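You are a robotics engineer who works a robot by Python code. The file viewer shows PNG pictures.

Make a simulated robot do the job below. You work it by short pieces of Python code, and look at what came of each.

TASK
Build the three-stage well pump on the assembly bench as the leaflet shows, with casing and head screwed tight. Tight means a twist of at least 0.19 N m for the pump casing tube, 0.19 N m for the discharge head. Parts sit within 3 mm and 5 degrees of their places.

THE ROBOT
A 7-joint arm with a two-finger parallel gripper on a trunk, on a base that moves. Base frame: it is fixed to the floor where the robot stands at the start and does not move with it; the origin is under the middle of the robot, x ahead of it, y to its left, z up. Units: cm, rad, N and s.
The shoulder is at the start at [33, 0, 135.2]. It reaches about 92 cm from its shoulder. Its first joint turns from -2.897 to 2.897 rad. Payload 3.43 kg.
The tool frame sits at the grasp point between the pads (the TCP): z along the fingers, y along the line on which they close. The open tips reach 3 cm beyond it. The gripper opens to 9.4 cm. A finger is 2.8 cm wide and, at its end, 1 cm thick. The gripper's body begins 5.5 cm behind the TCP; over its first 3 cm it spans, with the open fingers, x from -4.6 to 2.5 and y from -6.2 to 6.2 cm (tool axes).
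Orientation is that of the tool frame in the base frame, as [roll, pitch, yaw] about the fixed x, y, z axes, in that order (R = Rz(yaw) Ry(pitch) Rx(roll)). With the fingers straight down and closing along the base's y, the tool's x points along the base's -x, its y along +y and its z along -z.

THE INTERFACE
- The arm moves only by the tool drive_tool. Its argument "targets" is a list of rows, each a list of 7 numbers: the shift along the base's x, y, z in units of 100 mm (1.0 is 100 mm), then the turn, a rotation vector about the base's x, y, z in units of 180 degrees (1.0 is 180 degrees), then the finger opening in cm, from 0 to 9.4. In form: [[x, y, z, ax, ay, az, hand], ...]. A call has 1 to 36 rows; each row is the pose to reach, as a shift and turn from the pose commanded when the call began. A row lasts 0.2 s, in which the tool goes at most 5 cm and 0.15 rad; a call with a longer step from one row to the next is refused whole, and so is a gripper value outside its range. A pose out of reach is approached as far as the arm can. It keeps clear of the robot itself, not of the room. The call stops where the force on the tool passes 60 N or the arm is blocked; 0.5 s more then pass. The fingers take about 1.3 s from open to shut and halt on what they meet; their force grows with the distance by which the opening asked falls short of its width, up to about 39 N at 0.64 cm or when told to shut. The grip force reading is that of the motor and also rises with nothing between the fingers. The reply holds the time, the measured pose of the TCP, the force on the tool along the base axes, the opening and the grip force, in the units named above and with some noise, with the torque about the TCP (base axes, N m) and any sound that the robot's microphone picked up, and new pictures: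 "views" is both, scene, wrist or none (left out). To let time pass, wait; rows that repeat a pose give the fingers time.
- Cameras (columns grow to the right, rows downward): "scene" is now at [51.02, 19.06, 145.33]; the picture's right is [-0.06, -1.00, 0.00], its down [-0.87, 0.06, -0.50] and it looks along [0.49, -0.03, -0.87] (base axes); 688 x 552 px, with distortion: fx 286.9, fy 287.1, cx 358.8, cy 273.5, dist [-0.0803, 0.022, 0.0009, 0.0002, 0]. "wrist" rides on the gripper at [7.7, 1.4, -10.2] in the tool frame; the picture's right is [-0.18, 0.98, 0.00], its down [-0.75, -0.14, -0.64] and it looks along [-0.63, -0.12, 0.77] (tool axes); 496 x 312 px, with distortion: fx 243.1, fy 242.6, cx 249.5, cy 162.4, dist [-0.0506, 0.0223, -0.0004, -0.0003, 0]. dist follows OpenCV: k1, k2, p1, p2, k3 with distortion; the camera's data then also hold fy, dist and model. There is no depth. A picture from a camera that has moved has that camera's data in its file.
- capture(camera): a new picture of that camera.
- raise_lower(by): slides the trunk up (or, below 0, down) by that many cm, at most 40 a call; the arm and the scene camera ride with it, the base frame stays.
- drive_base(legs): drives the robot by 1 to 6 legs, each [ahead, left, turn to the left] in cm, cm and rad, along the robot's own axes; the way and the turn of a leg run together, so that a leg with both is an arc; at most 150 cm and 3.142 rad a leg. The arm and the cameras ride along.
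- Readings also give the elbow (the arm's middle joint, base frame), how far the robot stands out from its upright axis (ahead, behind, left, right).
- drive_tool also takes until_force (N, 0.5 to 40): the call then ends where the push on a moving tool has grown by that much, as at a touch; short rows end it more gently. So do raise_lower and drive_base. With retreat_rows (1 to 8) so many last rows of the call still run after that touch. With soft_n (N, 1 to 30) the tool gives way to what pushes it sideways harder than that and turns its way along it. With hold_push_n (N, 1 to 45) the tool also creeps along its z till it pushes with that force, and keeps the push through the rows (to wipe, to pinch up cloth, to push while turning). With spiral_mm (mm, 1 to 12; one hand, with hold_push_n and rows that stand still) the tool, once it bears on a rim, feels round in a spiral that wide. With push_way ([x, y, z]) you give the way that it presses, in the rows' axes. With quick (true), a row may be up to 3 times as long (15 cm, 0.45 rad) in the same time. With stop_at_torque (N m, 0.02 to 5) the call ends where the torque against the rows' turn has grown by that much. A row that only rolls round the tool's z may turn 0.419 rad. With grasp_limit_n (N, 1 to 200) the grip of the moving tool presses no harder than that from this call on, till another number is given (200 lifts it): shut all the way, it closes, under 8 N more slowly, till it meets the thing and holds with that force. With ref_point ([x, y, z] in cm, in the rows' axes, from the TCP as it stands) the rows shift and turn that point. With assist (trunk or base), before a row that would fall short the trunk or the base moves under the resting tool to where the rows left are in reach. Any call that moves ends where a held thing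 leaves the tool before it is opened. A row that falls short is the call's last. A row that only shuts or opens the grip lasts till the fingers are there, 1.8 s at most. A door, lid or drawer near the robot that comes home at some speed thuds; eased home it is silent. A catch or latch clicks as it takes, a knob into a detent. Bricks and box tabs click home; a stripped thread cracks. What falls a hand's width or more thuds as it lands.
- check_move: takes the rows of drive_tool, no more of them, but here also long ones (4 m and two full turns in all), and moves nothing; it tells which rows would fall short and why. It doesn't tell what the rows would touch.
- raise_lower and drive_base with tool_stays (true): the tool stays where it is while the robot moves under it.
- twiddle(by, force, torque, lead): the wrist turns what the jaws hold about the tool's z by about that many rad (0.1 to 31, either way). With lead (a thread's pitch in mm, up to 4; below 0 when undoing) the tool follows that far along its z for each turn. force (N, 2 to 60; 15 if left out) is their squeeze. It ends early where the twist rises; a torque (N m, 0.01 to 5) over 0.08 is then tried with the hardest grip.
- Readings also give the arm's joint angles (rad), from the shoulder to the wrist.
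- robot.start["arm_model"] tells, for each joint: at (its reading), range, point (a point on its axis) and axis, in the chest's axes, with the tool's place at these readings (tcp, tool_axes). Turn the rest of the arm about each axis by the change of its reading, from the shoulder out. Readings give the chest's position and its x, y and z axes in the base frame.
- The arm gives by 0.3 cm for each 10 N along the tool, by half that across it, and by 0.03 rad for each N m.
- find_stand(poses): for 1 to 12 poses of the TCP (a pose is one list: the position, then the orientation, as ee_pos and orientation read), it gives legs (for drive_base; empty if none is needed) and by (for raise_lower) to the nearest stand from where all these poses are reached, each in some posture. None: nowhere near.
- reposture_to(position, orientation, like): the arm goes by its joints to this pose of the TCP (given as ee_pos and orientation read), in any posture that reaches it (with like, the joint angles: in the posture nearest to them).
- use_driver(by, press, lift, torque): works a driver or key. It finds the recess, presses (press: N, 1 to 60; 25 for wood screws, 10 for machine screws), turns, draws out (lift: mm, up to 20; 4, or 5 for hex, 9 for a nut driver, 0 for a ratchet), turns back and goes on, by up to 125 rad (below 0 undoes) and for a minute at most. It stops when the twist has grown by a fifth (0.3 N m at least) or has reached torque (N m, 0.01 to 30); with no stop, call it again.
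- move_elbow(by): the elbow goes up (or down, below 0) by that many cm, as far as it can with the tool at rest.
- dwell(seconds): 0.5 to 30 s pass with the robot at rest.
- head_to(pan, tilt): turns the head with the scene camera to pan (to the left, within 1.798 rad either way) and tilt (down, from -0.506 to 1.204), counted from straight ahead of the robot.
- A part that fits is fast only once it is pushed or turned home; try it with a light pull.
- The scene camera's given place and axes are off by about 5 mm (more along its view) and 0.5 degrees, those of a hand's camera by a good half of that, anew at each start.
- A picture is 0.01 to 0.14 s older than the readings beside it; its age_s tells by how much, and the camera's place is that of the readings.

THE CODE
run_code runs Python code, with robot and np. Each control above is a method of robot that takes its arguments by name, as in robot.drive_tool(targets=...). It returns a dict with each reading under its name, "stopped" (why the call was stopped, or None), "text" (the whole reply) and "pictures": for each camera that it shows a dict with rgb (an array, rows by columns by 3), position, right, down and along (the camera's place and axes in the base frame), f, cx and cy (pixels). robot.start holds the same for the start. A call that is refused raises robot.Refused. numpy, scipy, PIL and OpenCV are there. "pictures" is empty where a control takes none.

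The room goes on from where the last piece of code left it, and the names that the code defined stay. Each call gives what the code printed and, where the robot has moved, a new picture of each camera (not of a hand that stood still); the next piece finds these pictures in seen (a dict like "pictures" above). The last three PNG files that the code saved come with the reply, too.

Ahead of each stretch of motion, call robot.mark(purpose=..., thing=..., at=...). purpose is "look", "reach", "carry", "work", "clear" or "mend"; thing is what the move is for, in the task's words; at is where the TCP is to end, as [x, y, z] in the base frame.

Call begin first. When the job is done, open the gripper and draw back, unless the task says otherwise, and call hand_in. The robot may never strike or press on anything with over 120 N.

Request:
begin()

```text
The code runs in /workdir/runs/start0.
time_s: 0.0
ee_pos: [67.54, -22.11, 114.31]
orientation: [-3.142, -0.002, 3.14]
wrist_force: [-0.6, 0.0, -1.0]
moment: [0.0, 0.0, 0.01]
opening: 9.39
gripper_force: 0.0
joint angles: [-0.372, 1.29, 1.347, 1.927, -1.375, -1.871, -1.494]
elbow: [67.51, 9.46, 125.83]
trunk travel left (down, up): [-54.7, 6.3]
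robot x, y, heading: [0.19, 0.01, 0.001]
stands out: [78.4, 45.0, 29.0, 29.0]
chest position: [33.07, 0.09, 135.1]
chest axes: [[1.0, 0.0, -0.0002], [0.0, 1.0, 0.0], [0.0002, 0.0, 1.0]]
head pan, tilt: [-0.065, 1.052]
at 0 s; pictures: scene, wrist
```

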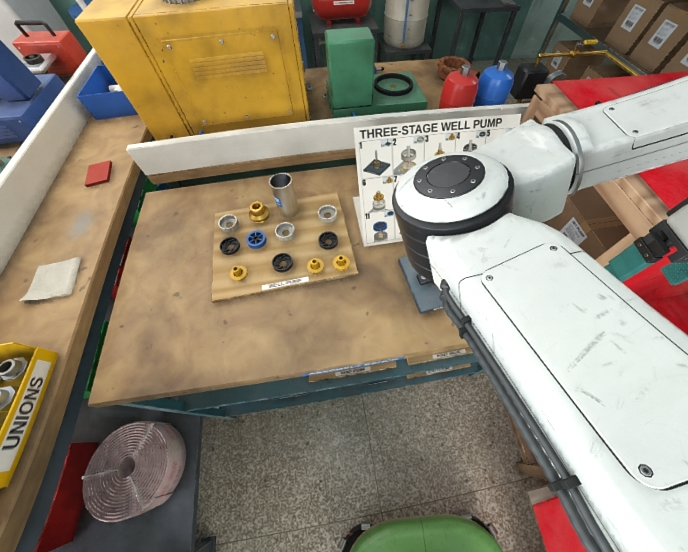

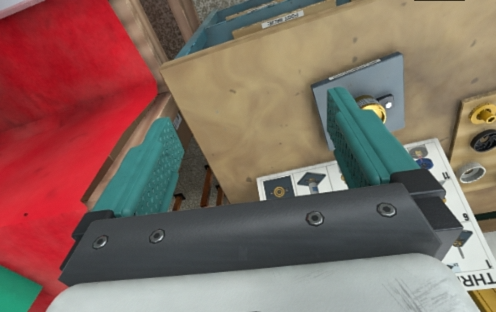

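```python
import cv2, json
from PIL import Image
s=robot.start
for k,v in s.items():
    if k=='pictures':
        for c,p in v.items():
            print(c,{a:(b if a!='rgb' else b.shape) for a,b in p.items()})
    else: print(k,v)
def crop(p,box,sc,name):
    im=Image.fromarray(p['rgb'] if isinstance(p,dict) else p).crop(box)
    im=im.resize((int(im.width*sc),int(im.height*sc)),Image.LANCZOS); im.save(name)
crop(s['pictures']['scene'],(200,160,380,310),6,'a.png')
crop(s['pictures']['scene'],(340,105,540,320),5,'b.png')
crop(s['pictures']['wrist'],(240,30,496,312),4,'c.png')
```

```text
stopped None
text time_s: 0.0
ee_pos: [67.54, -22.11, 114.31]
orientation: [-3.142, -0.002, 3.14]
wrist_force: [-0.6, 0.0, -1.0]
moment: [0.0, 0.0, 0.01]
opening: 9.39
gripper_force: 0.0
joint angles: [-0.372, 1.29, 1.347, 1.927, -1.375, -1.871, -1.494]
elbow: [67.51, 9.46, 125.83]
trunk travel left (down, up): [-54.7, 6.3]
robot x, y, heading: [0.19, 0.01, 0.001]
stands out: [78.4, 45.0, 29.0, 29.0]
chest position: [33.07, 0.09, 135.1]
chest axes: [[1.0, 0.0, -0.0002], [0.0, 1.0, 0.0], [0.0002, 0.0, 1.0]]
head pan, tilt: [-0.065, 1.052]
time_s 0.0
ee_pos [67.54, -22.11, 114.31]
orientation [-3.142, -0.002, 3.14]
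wrist_force [-0.6, 0.0, -1.0]
moment [0.0, 0.0, 0.01]
opening 9.39
gripper_force 0.0
joint angles [-0.372, 1.29, 1.347, 1.927, -1.375, -1.871, -1.494]
elbow [67.51, 9.46, 125.83]
trunk travel left (down, up) [-54.7, 6.3]
robot x, y, heading [0.19, 0.01, 0.001]
stands out [78.4, 45.0, 29.0, 29.0]
chest position [33.07, 0.09, 135.1]
chest axes [[1.0, 0.0, -0.0002], [0.0, 1.0, 0.0], [0.0002, 0.0, 1.0]]
head pan, tilt [-0.065, 1.052]
scene {'position': array([ 51.02,  19.06, 145.33]), 'right': array([-0.0645, -0.9979,  0.    ]), 'down': array([-0.867 ,  0.056 , -0.4951]), 'along': array([ 0.4941, -0.0319, -0.8688]), 'f': 286.9, 'cx': 358.8, 'cy': 273.5, 'fy': 287.1, 'dist': array([-0.0803,  0.022 ,  0.0009,  0.0002,  0.    ]), 'model': 'radial', 'age_s': 0.044, 'rgb': (552, 688, 3)}
wrist {'position': array([ 59.74, -20.73, 124.47]), 'right': array([1.847e-01, 9.828e-01, 5.000e-04]), 'down': array([ 0.7534, -0.142 ,  0.6419]), 'along': array([ 0.631 , -0.1183, -0.7667]), 'f': 243.1, 'cx': 249.5, 'cy': 162.4, 'fy': 242.6, 'dist': array([-0.0506,  0.0223, -0.0004, -0.0003,  0.    ]), 'model': 'radial', 'age_s': 0.044, 'rgb': (312, 496, 3)}
arm_model {'at': [-0.37123, 1.28997, 1.34687, 1.92615, -1.37514, -1.87187, -1.4933], 'range': [[-2.86234, 2.86234], [-1.15192, 2.16421], [-2.56563, 2.56563], [0.03491, 2.56563], [-2.86234, 2.86234], [-2.00713, 2.00713], [-3.00197, 3.00197]], 'point': [[-0.03, 0.0, 10.03], [-0.03, 0.0, 0.03], [9.94, 3.88, -3.05], [34.73, 9.6, -9.45], [39.2, -0.35, -7.02], [34.41, -22.16, -0.39], [34.41, -22.16, -7.39]], 'axis': [[0.0002, 0.0, -1.0], [0.3627, -0.9319, 0.0001], [0.8954, 0.3485, -0.277], [-0.1712, -0.3049, -0.9369], [0.0738, -0.9522, 0.2964], [-0.997, -0.0773, -0.0002], [0.0002, 0.0, -1.0]], 'slides': [False, False, False, False, False, False, False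], 'tcp': [34.41, -22.16, -20.89], 'tool_axes': [[-1.0, 0.0, -0.0002], [0.0, 1.0, 0.0], [0.0002, 0.0, -1.0]]}
at 0 s; pictures: a.png, b.png, c.png
```

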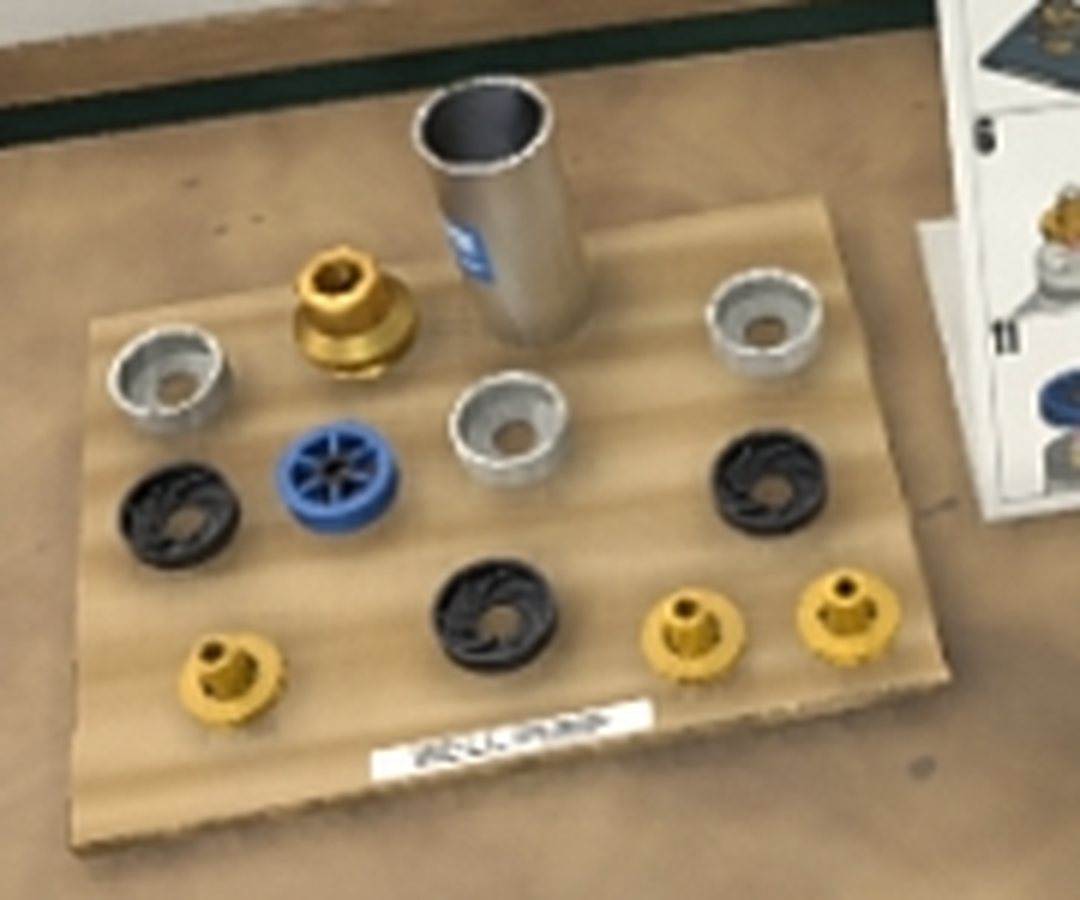

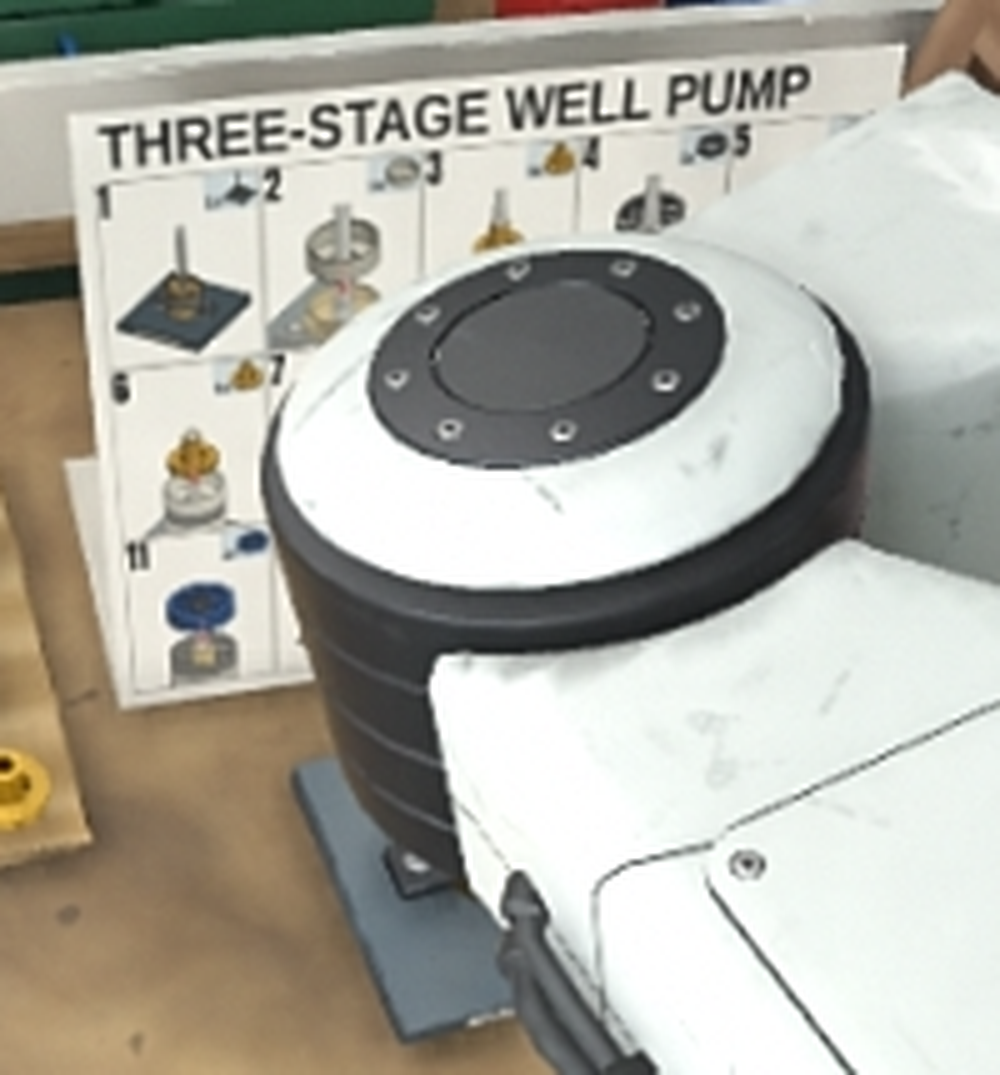

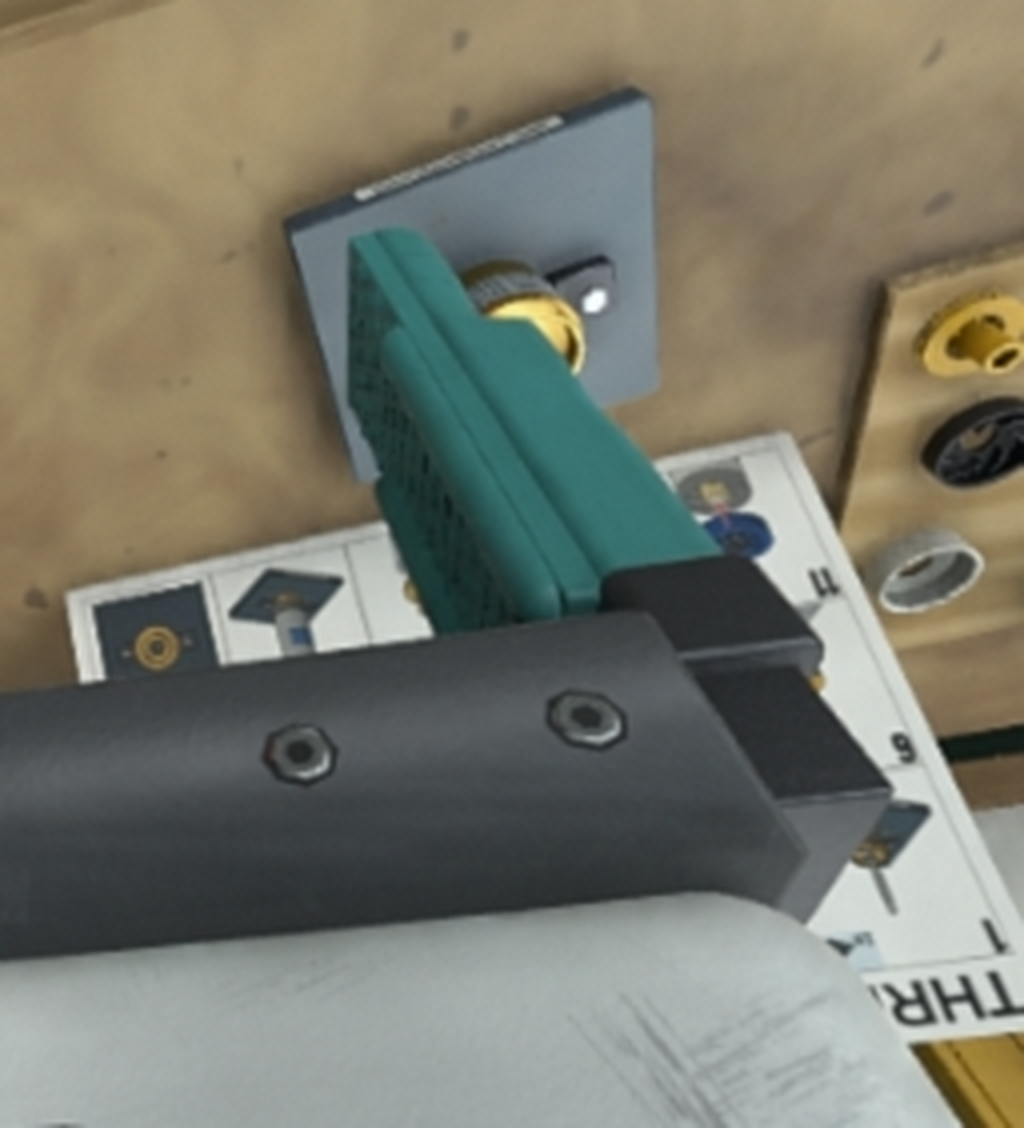

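```python
from scipy.spatial.transform import Rotation as Rot
def K(p): return np.array([[p['f'],0,p['cx']],[0,p.get('fy',p['f']),p['cy']],[0,0,1.]])
def RC(p): return np.array([p['right'],p['down'],p['along']]).T
def ray(p,u,v):
    x=cv2.undistortPointsIter(np.array([[[u,v]]],float),K(p),np.array(p['dist']),None,None,(3,100,1e-9))[0,0]
    d=RC(p)@np.array([x[0],x[1],1.]); return np.array(p['position']),d/np.linalg.norm(d)
def atz(p,u,v,z):
    o,d=ray(p,u,v); return o+d*(z-o[2])/d[2]
def proj(p,X):
    X=np.atleast_2d(X).astype(float); c=(X-p['position'])@RC(p)
    return cv2.projectPoints(c,np.zeros(3),np.zeros(3),K(p),np.array(p['dist']))[0][:,0]
def tri(obs):
    A=np.zeros((3,3));b=np.zeros(3);rs=[]
    for p,u,v in obs:
        o,d=ray(p,u,v);M=np.eye(3)-np.outer(d,d);A+=M;b+=M@o;rs.append((o,M))
    X=np.linalg.solve(A,b); return X,[round(float(np.linalg.norm(M@(X-o))),2) for o,M in rs]
def un(x,y,box,sc): return (box[0]+(x+.5)/sc-.5, box[1]+(y+.5)/sc-.5)
S0=s['pictures']['scene'];W0=s['pictures']['wrist']
np.set_printoptions(precision=3,suppress=True,linewidth=150)
A=lambda x,y:un(x,y,(200,160),6);B=lambda x,y:un(x,y,(340,105),5);C=lambda x,y:un(x,y,(240,30),4)
for n,a,c in [('board corner',A(948,675),C(888,281)),('imp top',A(846,585),C(1003,355)),('bowl',A(764,312),C(930,578)),('plate corner near',B(403,1035),C(650,100)),('plate far',B(293,770),C(660,388)),('leaf bl',B(122,708),C(787,434))]:
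    print(n,*tri([(S0,*a),(W0,*c)]))
```

```text
board corner [88.064 16.987 80.51 ] [0.23, 0.23]
imp top [91.011 21.138 83.817] [0.09, 0.09]
bowl [107.462  24.589  82.94 ] [0.03, 0.03]
plate corner near [76.114  2.719 81.472] [0.17, 0.17]
plate far [91.149  6.059 81.783] [0.13, 0.13]
leaf bl [96.587 14.673 80.466] [0.12, 0.12]
at 0 s; pictures: none, as the robot has not moved
```

```python
parts={'bowlL':(A(168,372),83.2),'bowlM':(A(509,421),83.2),'bowlR':(A(764,312),83.2),
'difL':(A(176,510),82.2),'difM':(A(495,608),82.2),'difR':(A(770,478),82.2),
'impL':(A(211,652),83.8),'impM':(A(686,606),83.8),'impR':(A(846,585),83.8),'blue':(A(335,467),83),
'head':(A(337,275),86.5),'tube':(A(483,122),94),'tubeb':(A(530,300),81)}
for n,(a,z) in parts.items(): print(n,atz(S0,*a,z))
for n,a in dict(fl=(88,404),fm=(300,371),fr=(470,347),bl=(146,193),bm=(350,170)).items(): print(n,atz(S0,*a,80.3))
print('wr',atz(W0,160,68,80.3),atz(W0,232,198,80.3),atz(W0,400,0,80.3))
for z in (0,20,30,45): print('green',z,atz(S0,425,517,z),atz(S0,350,545,z),atz(S0,500,548,z))
print('leaf',atz(W0,*C(67,594),80.4), tri([(S0,*B(68,113)),(W0,*C(1020,985))]))
print('plate',[atz(W0,*C(*c),81.5) for c in [(290,235),(652,100),(660,388),(358,482)]])
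o=[np.pi,0,np.pi]
print(robot.find_stand(poses=[[85,-3,86]+o,[85,-3,112]+o,[107,24,84]+o,[106,54,84]+o,[88,50,84]+o,[111,38,100]+o]))
```

```text
bowlL [105.707  52.883  83.2  ]
bowlM [101.505  36.319  83.2  ]
bowlR [107.263  24.563  83.2  ]
difL [98.319 51.633 82.2  ]
difM [91.997 36.51  82.2  ]
difR [98.177 24.446 82.2  ]
impL [89.581 48.058 83.8  ]
impM [90.515 27.932 83.8  ]
impR [91.125 21.132 83.8  ]
blue [99.601 44.193 83.   ]
head [108.047  44.066  86.5  ]
tube [109.213  35.631  94.   ]
tubeb [110.901  36.418  81.   ]
fl [59.142 77.91  80.3  ]
fm [64.143 31.225 80.3  ]
fr [66.878 -7.696 80.3  ]
bl [122.94   84.493  80.3  ]
bm [127.764  17.043  80.3  ]
wr [ 71.236 -39.298  80.3  ] [107.589 -34.526  80.3  ] [68.169  1.395 80.3  ]
green 0 [18.242 -5.811  0.   ] [11.393 25.114  0.   ] [  5.993 -33.797   0.   ]
green 20 [22.753 -2.389 20.   ] [16.847 24.281 20.   ] [ 12.19  -26.523  20.   ]
green 30 [25.008 -0.677 30.   ] [19.573 23.864 30.   ] [ 15.288 -22.886  30.   ]
green 45 [28.391  1.89  45.   ] [23.663 23.239 45.   ] [ 19.935 -17.43   45.   ]
leaf [101.38 -26.79  80.4 ] (array([113.258,  16.516, 104.482]), [0.61, 0.61])
plate [array([ 79.684, -12.684,  81.5  ]), array([76.3  ,  2.823, 81.5  ]), array([91.521,  6.268, 81.5  ]), array([94.88 , -9.297, 81.5  ])]
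{'stopped': None, 'text': 'legs: [[30.0, 22.5, 0.0]]\nby: -10.0', 'legs': [[30.0, 22.5, 0.0]], 'by': -10.0, 'pictures': {}}
at 0 s; pictures: scene, wrist
```

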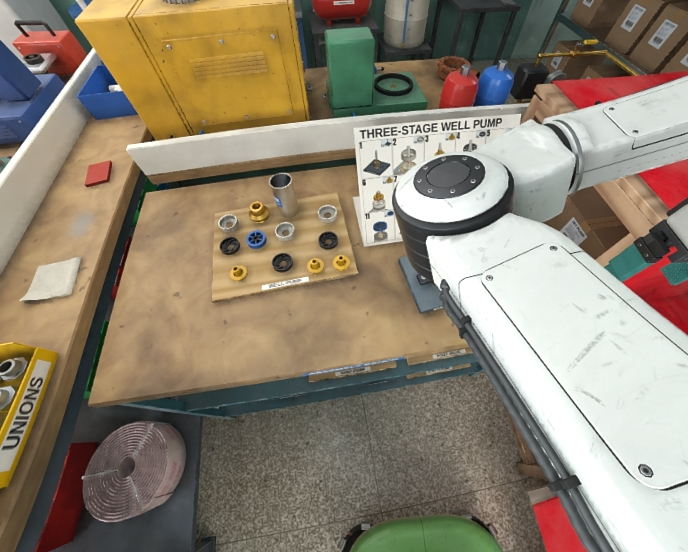

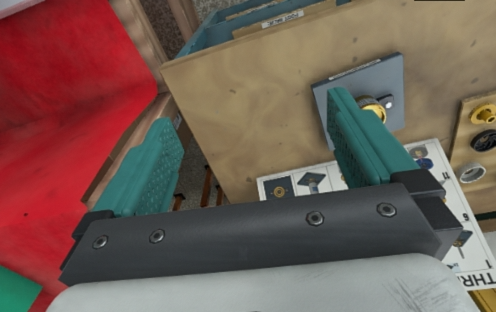

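```python
from scipy.optimize import least_squares
AM=s['arm_model']; q0=np.array(AM['at']); RG=np.array(AM['range'])
def fk(q):
    R=np.eye(3);t=np.zeros(3);pts=[]
    for i in range(7):
        p=np.array(AM['point'][i]);a=np.array(AM['axis'][i]);a=a/np.linalg.norm(a)
        pts.append(R@p+t)
        Ri=Rot.from_rotvec(a*(q[i]-q0[i])).as_matrix()
        t=t+R@(p-Ri@p);R=R@Ri
    return R@np.array(AM['tcp'])+t,R@np.array(AM['tool_axes']).T,np.array(pts)
RD=np.diag([-1.,1,-1])
def Ry_(yaw): return Rot.from_euler('z',yaw).as_matrix()@RD
def ik(p,R,chest,qi,q3=None):
    def f(q):
        t,Rr,_=fk(q)
        return np.r_[t+chest-p,30*Rot.from_matrix(Rr@R.T).as_rotvec(),(0 if q3 is None else 5*(q[2]-q3))]
    r=least_squares(f,np.clip(qi,RG[:,0]+1e-3,RG[:,1]-1e-3),bounds=(RG[:,0],RG[:,1]));return r.x,r.cost
print(fk(np.zeros(7)))
ch=np.array([33.07,.09,135.1])
for q3 in (-1.5,-1.1,-.7,0):
    q,c=ik(np.array([73,-9,110]),RD,ch,np.array([.6,1.2,q3,1.8,1.3,-1.8,1.3]),q3);print(q3,q,round(c,3),fk(q)[2][3]+ch)
for ch in (np.array([61,18,130.]),np.array([63,20,135.]),np.array([63,20,128.])):
  print(ch)
  for P in ([85.6,-3.2,87],[85.6,-3.2,113],[107,24.5,84],[106,53,84],[89.6,48,85],[111,36,93],[111,36,110]):
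    for q3 in (-1.2,):
        q,c=ik(np.array(P),RD,ch,np.array([.6,1.2,q3,1.8,1.3,-1.8,1.3]),q3);print(P,q,round(c,3),fk(q)[2][3]+ch)
```

```text
(array([ -0.022,  -6.464, -90.471]), array([[-1.,  0.,  0.],
       [ 0.,  1., -0.],
       [-0., -0., -1.]]), array([[ -0.03 ,   0.   ,  10.03 ],
       [ -0.03 ,   0.001,   0.03 ],
       [ -0.024,   0.   , -11.103],
       [  3.733,  -0.009, -37.067],
       [ -0.024,  -0.   , -47.592],
       [ -0.025,  -6.462, -69.971],
       [ -0.023,  -6.463, -76.971]]))
-1.5 [ 1.226  1.183 -1.5    2.315  1.323 -1.88   1.037] 0.0 [ 48.201 -31.07  121.368]
-1.1 [ 1.203  1.064 -1.416  2.309  1.274 -2.007  0.999] 1.277 [ 48.269 -29.107 117.641]
-0.7 [ 1.201  1.063 -1.406  2.304  1.281 -2.007  0.996] 6.383 [ 48.326 -29.085 117.656]
0 [ 1.197  1.062 -1.389  2.296  1.293 -2.007  0.989] 24.709 [ 48.417 -29.044 117.666]
[ 61.  18. 130.]
[85.6, -3.2, 87] [ 2.142  0.52  -1.935  2.26   0.553 -2.007  0.092] 7.394 [54.593  1.573 97.172]
[85.6, -3.2, 113] [ 1.75   1.254 -1.256  2.566  1.675 -2.007  0.792] 0.441 [ 58.124 -17.676 119.577]
[107, 24.5, 84] [ 0.638  0.443 -1.2    1.761  0.435 -1.9    0.676] 0.0 [76.816 10.61  97.097]
[106, 53, 84] [-0.107  0.772 -1.2    1.348  0.712 -1.66   1.257] 0.0 [ 87.321  24.344 104.424]
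[89.6, 48, 85] [ 0.075  0.276 -1.213  1.927  0.286 -2.007  1.249] 0.01 [72.592 20.646 94.7  ]
[111, 36, 93] [ 0.33   0.779 -1.2    1.704  0.773 -1.925  1.067] 0.0 [ 87.699  12.541 104.612]
[111, 36, 110] [ 0.373  1.192 -1.209  1.867  1.283 -2.007  1.359] 0.001 [ 94.808   8.51  117.57 ]
[ 63.  20. 135.]
[85.6, -3.2, 87] [ 2.369  0.248 -1.932  2.071  0.273 -2.007 -0.319] 9.509 [59.825 12.014 98.746]
[85.6, -3.2, 113] [ 1.88   1.146 -1.416  2.566  1.476 -2.007  0.635] 1.199 [ 56.137 -13.545 120.26 ]
[107, 24.5, 84] [ 0.718  0.316 -1.2    1.703  0.303 -1.81   0.538] 0.0 [ 74.938  14.189 100.198]
[106, 53, 84] [-0.071  0.654 -1.2    1.343  0.603 -1.607  1.21 ] 0.0 [ 86.329  25.157 106.428]
[89.6, 48, 85] [ 0.15   0.096 -1.2    1.872  0.095 -1.905  1.08 ] 0.0 [68.359 22.722 98.235]
[111, 36, 93] [ 0.386  0.628 -1.2    1.708  0.617 -1.899  0.961] 0.0 [ 85.511  14.604 105.822]
[111, 36, 110] [ 0.453  1.061 -1.268  1.954  1.168 -2.007  1.33 ] 0.06 [ 94.141   8.793 117.911]
[ 63.  20. 128.]
[85.6, -3.2, 87] [ 2.179  0.608 -1.914  2.321  0.651 -2.007  0.108] 6.838 [54.355  1.424 96.871]
[85.6, -3.2, 113] [ 1.831  1.311 -1.203  2.566  1.752 -1.989  0.727] 0.243 [ 57.035 -15.878 119.803]
[107, 24.5, 84] [ 0.718  0.39  -1.2    1.874  0.399 -1.991  0.625] 0.0 [76.861 12.515 94.247]
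[106, 53, 84] [-0.024  0.71  -1.2    1.523  0.669 -1.773  1.278] 0.0 [ 88.115  24.104 100.805]
[89.6, 48, 85] [ 0.353  0.412 -1.585  2.068  0.465 -2.007  1.447] 2.216 [78.164 18.402 94.017]
[111, 36, 93] [ 0.407  0.757 -1.213  1.836  0.79  -2.007  1.092] 0.002 [ 88.649  12.751 101.985]
[111, 36, 110] [ 0.45   1.241 -1.224  1.972  1.38  -2.007  1.421] 0.007 [ 96.483   7.717 117.245]
at 0 s; pictures: none, as the robot has not moved
```

```python
robot.mark(purpose="reach",thing="well pump parts on the assembly bench",at=[87.5,6.9,114.3])
r=robot.drive_base(legs=[[20,29,0]]);print(r['text'])
def cap(c,n=1):
    ps=[robot.capture(camera=c)['pictures'][c] for _ in range(n)]
    p=dict(ps[0]);p['rgb']=np.clip(np.mean([x['rgb'] for x in ps],0)+.5,0,255).astype(np.uint8)
    for k in ('position','right','down','along'): p[k]=np.mean([x[k] for x in ps],0)
    return p
W1=cap('wrist',3);S1=cap('scene',3)
Image.fromarray(W1['rgb'][::-1,::-1]).resize((1488,936),Image.LANCZOS).save('a.png')
print(robot.capture(camera='wrist')['text'])
```

```text
time_s: 2.4
ee_pos: [87.99, 7.32, 114.33]
orientation: [-3.141, 0.0, -3.135]
wrist_force: [1.1, 0.1, -0.3]
moment: [0.02, 0.0, 0.0]
opening: 9.39
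gripper_force: 0.1
joint angles: [-0.372, 1.29, 1.347, 1.927, -1.375, -1.871, -1.492]
elbow: [87.94, 39.2, 125.76]
trunk travel left (down, up): [-54.7, 6.3]
robot x, y, heading: [20.13, 28.96, 0.003]
stands out: [78.4, 45.0, 33.0, 32.9]
chest position: [53.33, 29.27, 135.21]
chest axes: [[1.0, 0.0078, -0.0001], [-0.0078, 1.0, 0.0001], [0.0001, -0.0001, 1.0]]
head pan, tilt: [-0.065, 1.052]
taken
at 2 s; pictures: scene, wrist, a.png
```

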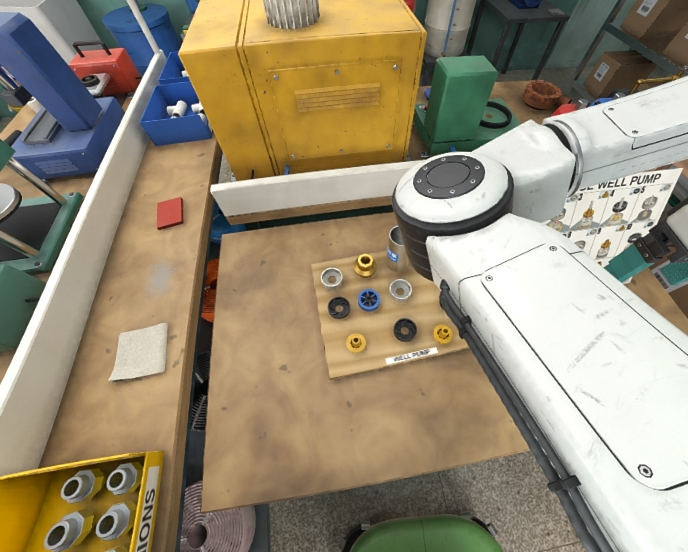

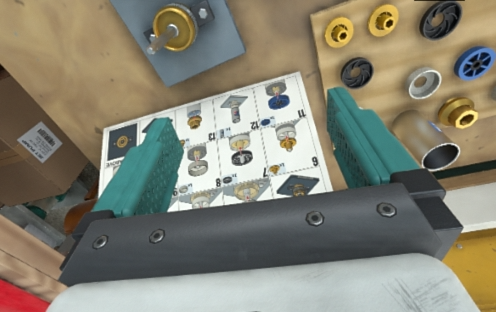

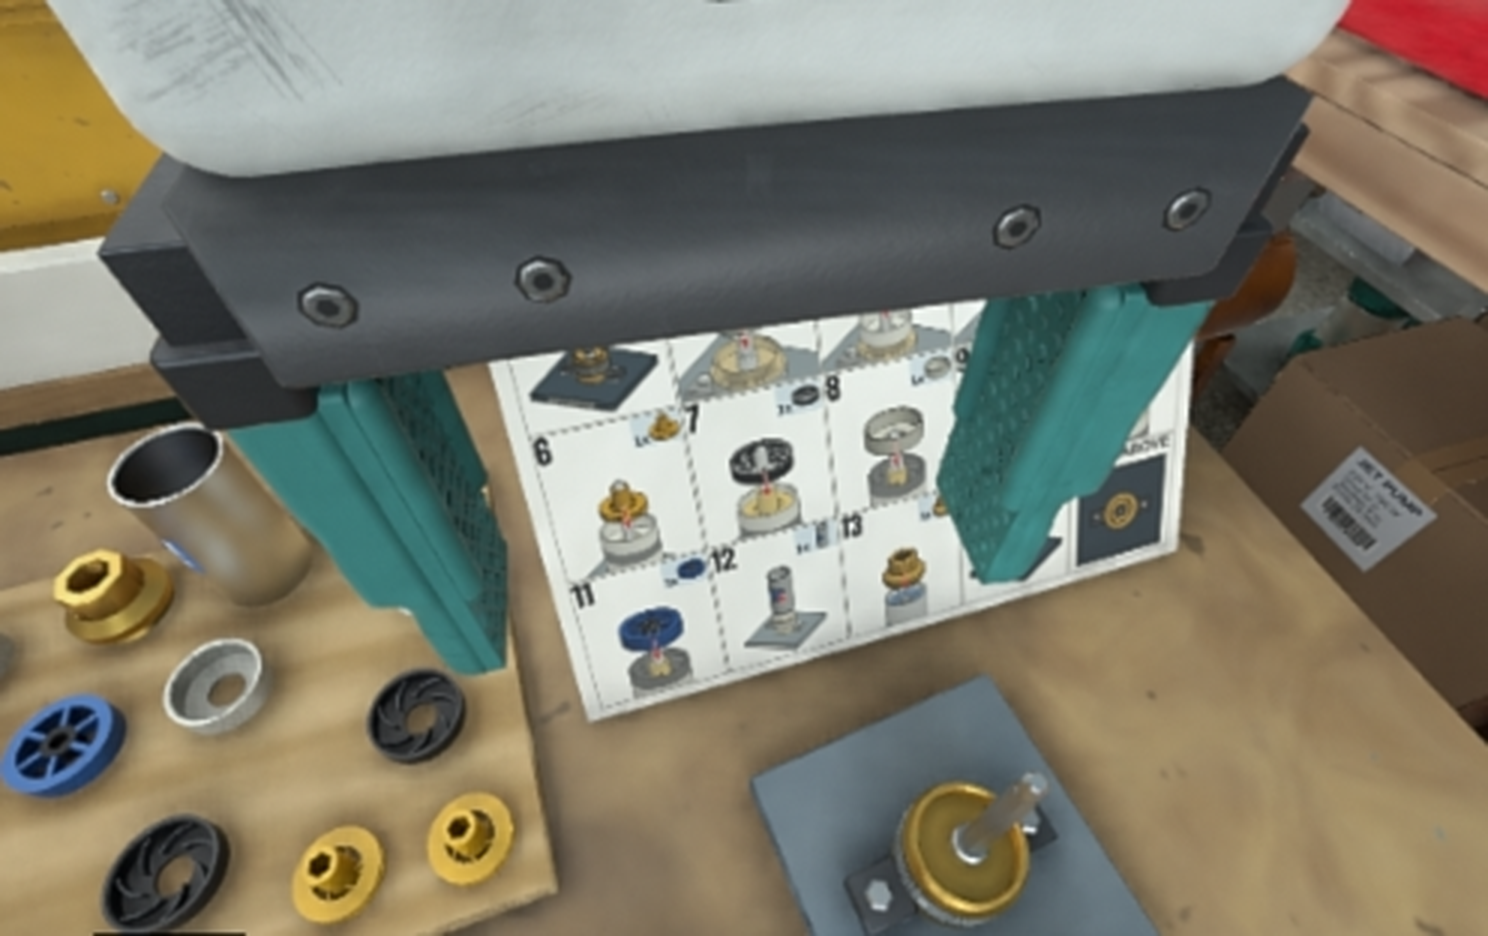

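```python
W1=cap('wrist',8);S1=cap('scene',8)
def cropf(p,box,sc,name):
    im=Image.fromarray(p['rgb']).crop(box)
    im.resize((int(im.width*sc),int(im.height*sc)),Image.LANCZOS).rotate(180).save(name)
cropf(W1,(165,70,335,215),7,'a.png')
crop(S1,(545,160,688,275),8,'b.png')
crop(W1,(130,0,230,80),11,'c.png')
```

```text
at 2 s; pictures: a.png, b.png, c.png
```

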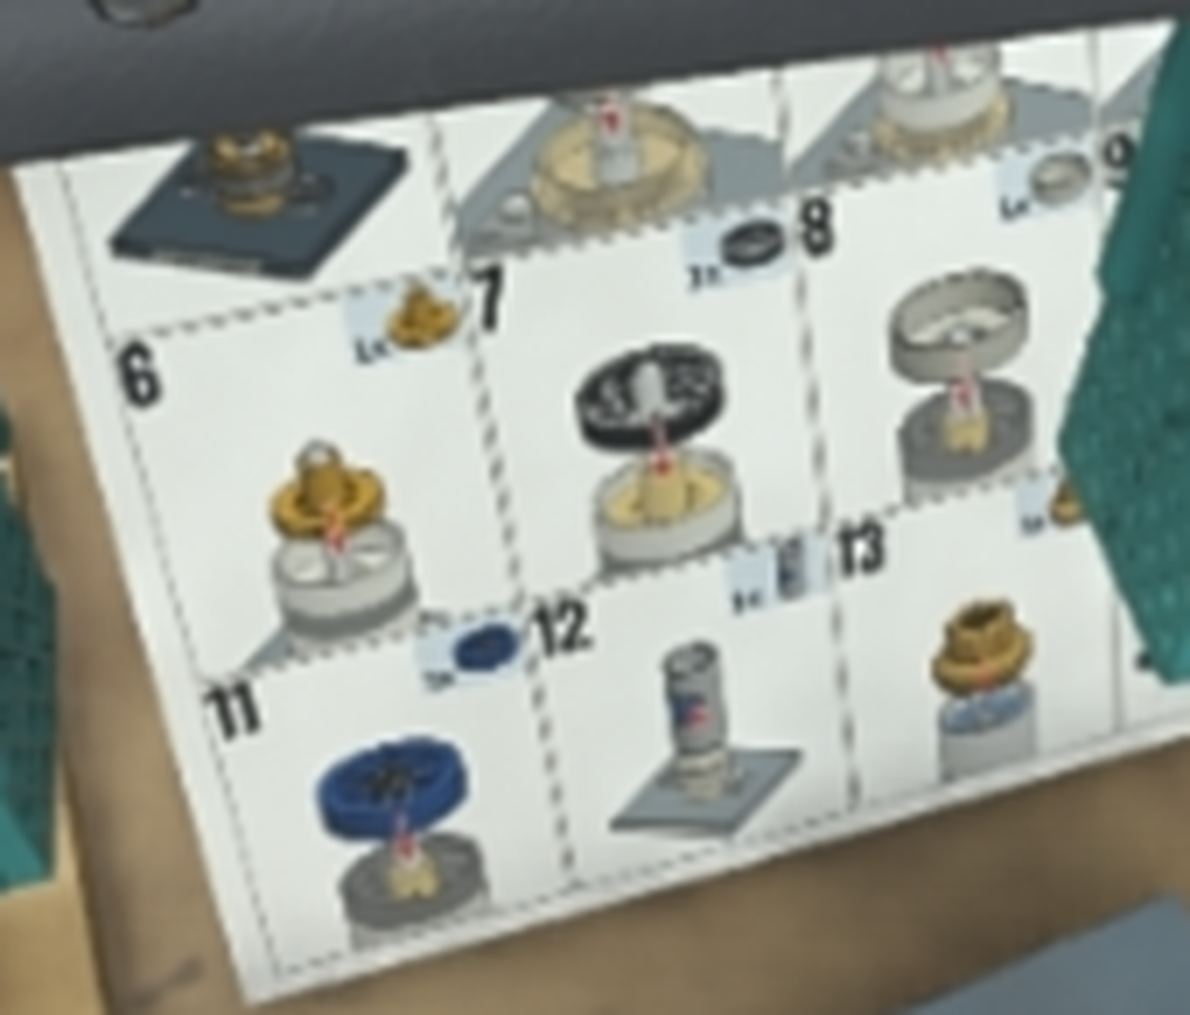

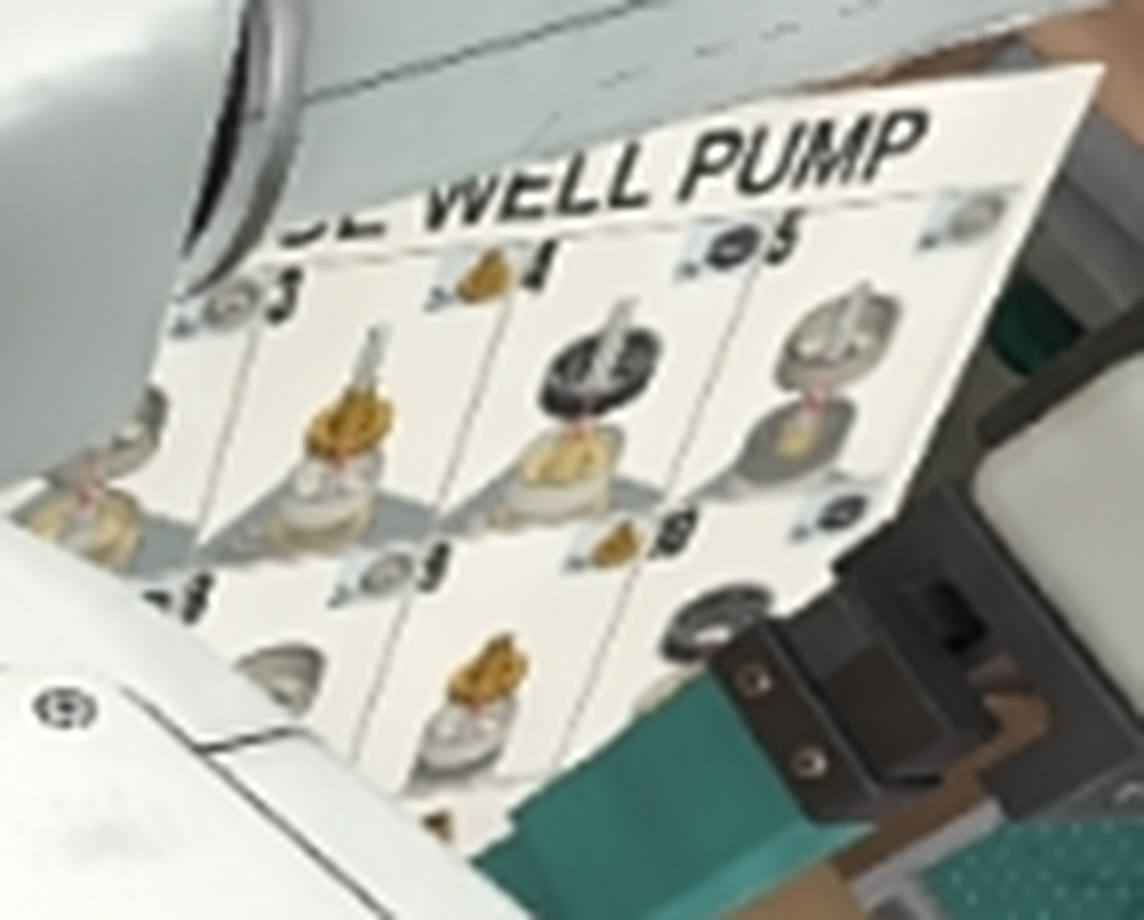

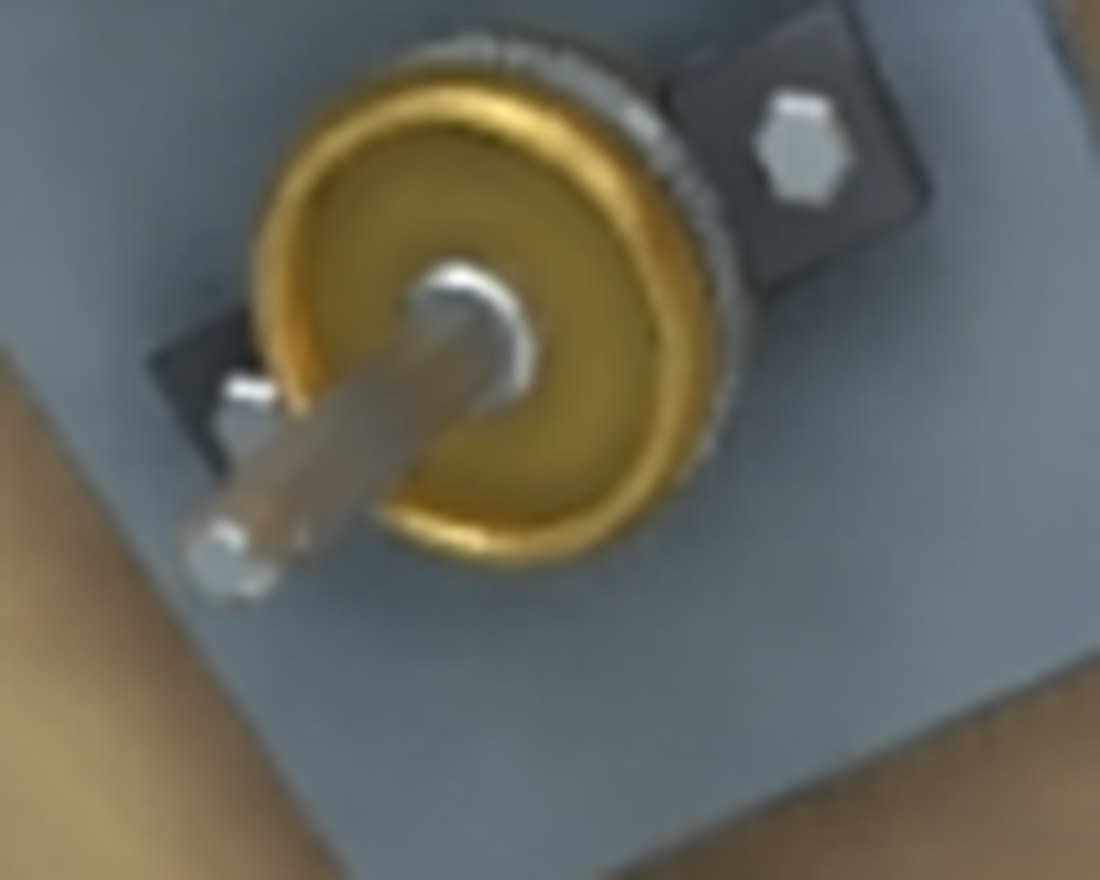

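```python
D=lambda x,y:un(x,y,(130,0),11)
F=lambda x,y:(495-((x+.5)/3-.5),311-((y+.5)/3-.5))
print('bolt',tri([(W1,*D(802,152)),(W0,*C(595,298)),(S0,*B(417,860))]))
print('plate far',tri([(W1,*F(752,778)),(W0,*C(660,388)),(S0,*B(293,770))]))
print('plate far2',tri([(W1,*F(988,675)),(W0,*C(358,482))]))
print('board',tri([(W1,*F(556,890)),(W0,*C(888,285)),(S0,*A(948,672))]))
print('impR',tri([(W1,*F(461,826)),(W0,*C(1003,355)),(S0,*A(846,585))]))
print('impM',tri([(W1,*F(320,866)),(S0,*A(686,606))]))
print('bowlM',tri([(W1,*F(214,682)),(S0,*A(509,421)),(S1,401,288)]))
print('bowlM hole',tri([(W1,*F(225,690)),(S0,*A(515,437))]))
print('difR',tri([(W1,*F(414,714)),(S0,*A(770,478))]))
print('tube',tri([(W1,*F(166,466)),(S0,*A(483,122))]))
print('head',tri([(W1,*F(86,577)),(S0,*A(337,275)),(S1,364.5,260)]))
print('blue',tri([(W1,*F(57,742)),(S0,*A(335,467)),(S1,369.3,298.5)]))
for z in (84,85,86,87): print(z,atz(W1,*D(470,340),z),atz(W1,*D(478,322),z))
for z in (93,94,95,96,97): print(z,atz(W1,*D(222,562),z))
def overlay(p,circs,box,sc,name,pts=None):
    im=Image.fromarray(p['rgb']).crop(box);im=np.array(im.resize((int(im.width*sc),int(im.height*sc)),Image.BICUBIC))
    cols=[(255,0,0),(0,255,0),(0,255,255),(255,0,255),(255,255,0),(0,0,255)]
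    for i,(x,y,z,rr) in enumerate(circs):
        t=np.linspace(0,2*np.pi,60,endpoint=False)
        uv=proj(p,np.c_[x+rr*np.cos(t),y+rr*np.sin(t),z+0*t])
        for u,v in uv: cv2.circle(im,(int(round((u-box[0]+.5)*sc-.5)),int(round((v-box[1]+.5)*sc-.5))),1,cols[i%6],-1)
    if pts is not None:
        for u,v in pts: cv2.circle(im,(int(round((u-box[0]+.5)*sc-.5)),int(round((v-box[1]+.5)*sc-.5))),2,(255,128,0),-1)
    if name: Image.fromarray(im).save(name)
    return im
def rect(p,c,z,half,ppc=100,name=None,grid=True):
    # top view of plane z: up = +x, left = +y
    n=int(2*half*ppc);g=(np.arange(n)+.5)/ppc-half
    Y,X=np.meshgrid(c[1]-g,c[0]-g)
    cc=(np.c_[X.ravel(),Y.ravel(),np.full(n*n,z)]-p['position'])@RC(p)
    x=cc[:,0]/cc[:,2];y=cc[:,1]/cc[:,2];k1,k2,p1,p2,k3=p['dist'];r2=x*x+y*y;f=1+k1*r2+k2*r2*r2
    u=(x*f+2*p1*x*y+p2*(r2+2*x*x))*p['f']+p['cx'];v=(y*f+p1*(r2+2*y*y)+2*p2*x*y)*p['fy']+p['cy']
    im=cv2.remap(p['rgb'],u.reshape(n,n).astype('f4'),v.reshape(n,n).astype('f4'),cv2.INTER_CUBIC)
    if grid:
        for i in range(-int(half),int(half)+1):
            for j in range(-int(half),int(half)+1):
                cv2.circle(im,(int(n/2+i*ppc),int(n/2+j*ppc)),2 if (i or j) else 3,(255,0,0),-1)
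    if name: Image.fromarray(im).save(name)
    return im
def side(ims,name): 
    h=max(i.shape[0] for i in ims)
    Image.fromarray(np.hstack([np.pad(i,((0,h-i.shape[0]),(0,0),(0,0))) for i in ims])).save(name)
side([rect(p,(101.5,36.3),83,4,60) for p in (S0,S1,W1)],'a.png')
side([rect(p,(107.3,24.6),83,4,60) for p in (S0,W0)],'b.png')
rect(W1,(85.6,-3.2),85.5,5,90,'c.png');
```

```text
bolt (array([84.46 ,  0.881, 83.368]), [0.19, 0.1, 0.11])
plate far (array([91.308,  5.947, 81.733]), [0.32, 0.15, 0.26])
plate far2 (array([94.629, -9.461, 81.959]), [0.11, 0.11])
board (array([88.111, 16.916, 80.687]), [0.08, 0.17, 0.24])
impR (array([91.131, 21.132, 83.728]), [0.14, 0.17, 0.03])
impM (array([90.518, 27.932, 83.795]), [0.0, 0.0])
bowlM (array([101.973,  36.432,  82.815]), [0.06, 0.12, 0.08])
bowlM hole (array([102.016,  36.497,  81.471]), [0.07, 0.07])
difR (array([98.235, 24.499, 82.224]), [0.08, 0.08])
tube (array([110.571,  36.018,  92.872]), [0.05, 0.05])
head (array([109.305,  44.784,  85.137]), [0.1, 0.15, 0.17])
blue (array([99.736, 44.306, 82.859]), [0.08, 0.05, 0.06])
84 [85.854 -4.31  84.   ] [85.661 -4.119 84.   ]
85 [85.712 -3.99  85.   ] [85.524 -3.804 85.   ]
86 [85.571 -3.671 86.   ] [85.387 -3.489 86.   ]
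87 [85.429 -3.351 87.   ] [85.251 -3.174 87.   ]
93 [86.207 -5.03  93.   ]
94 [86.014 -4.597 94.   ]
95 [85.821 -4.163 95.   ]
96 [85.628 -3.729 96.   ]
97 [85.435 -3.296 97.   ]
at 2 s; pictures: a.png, b.png, c.png
```

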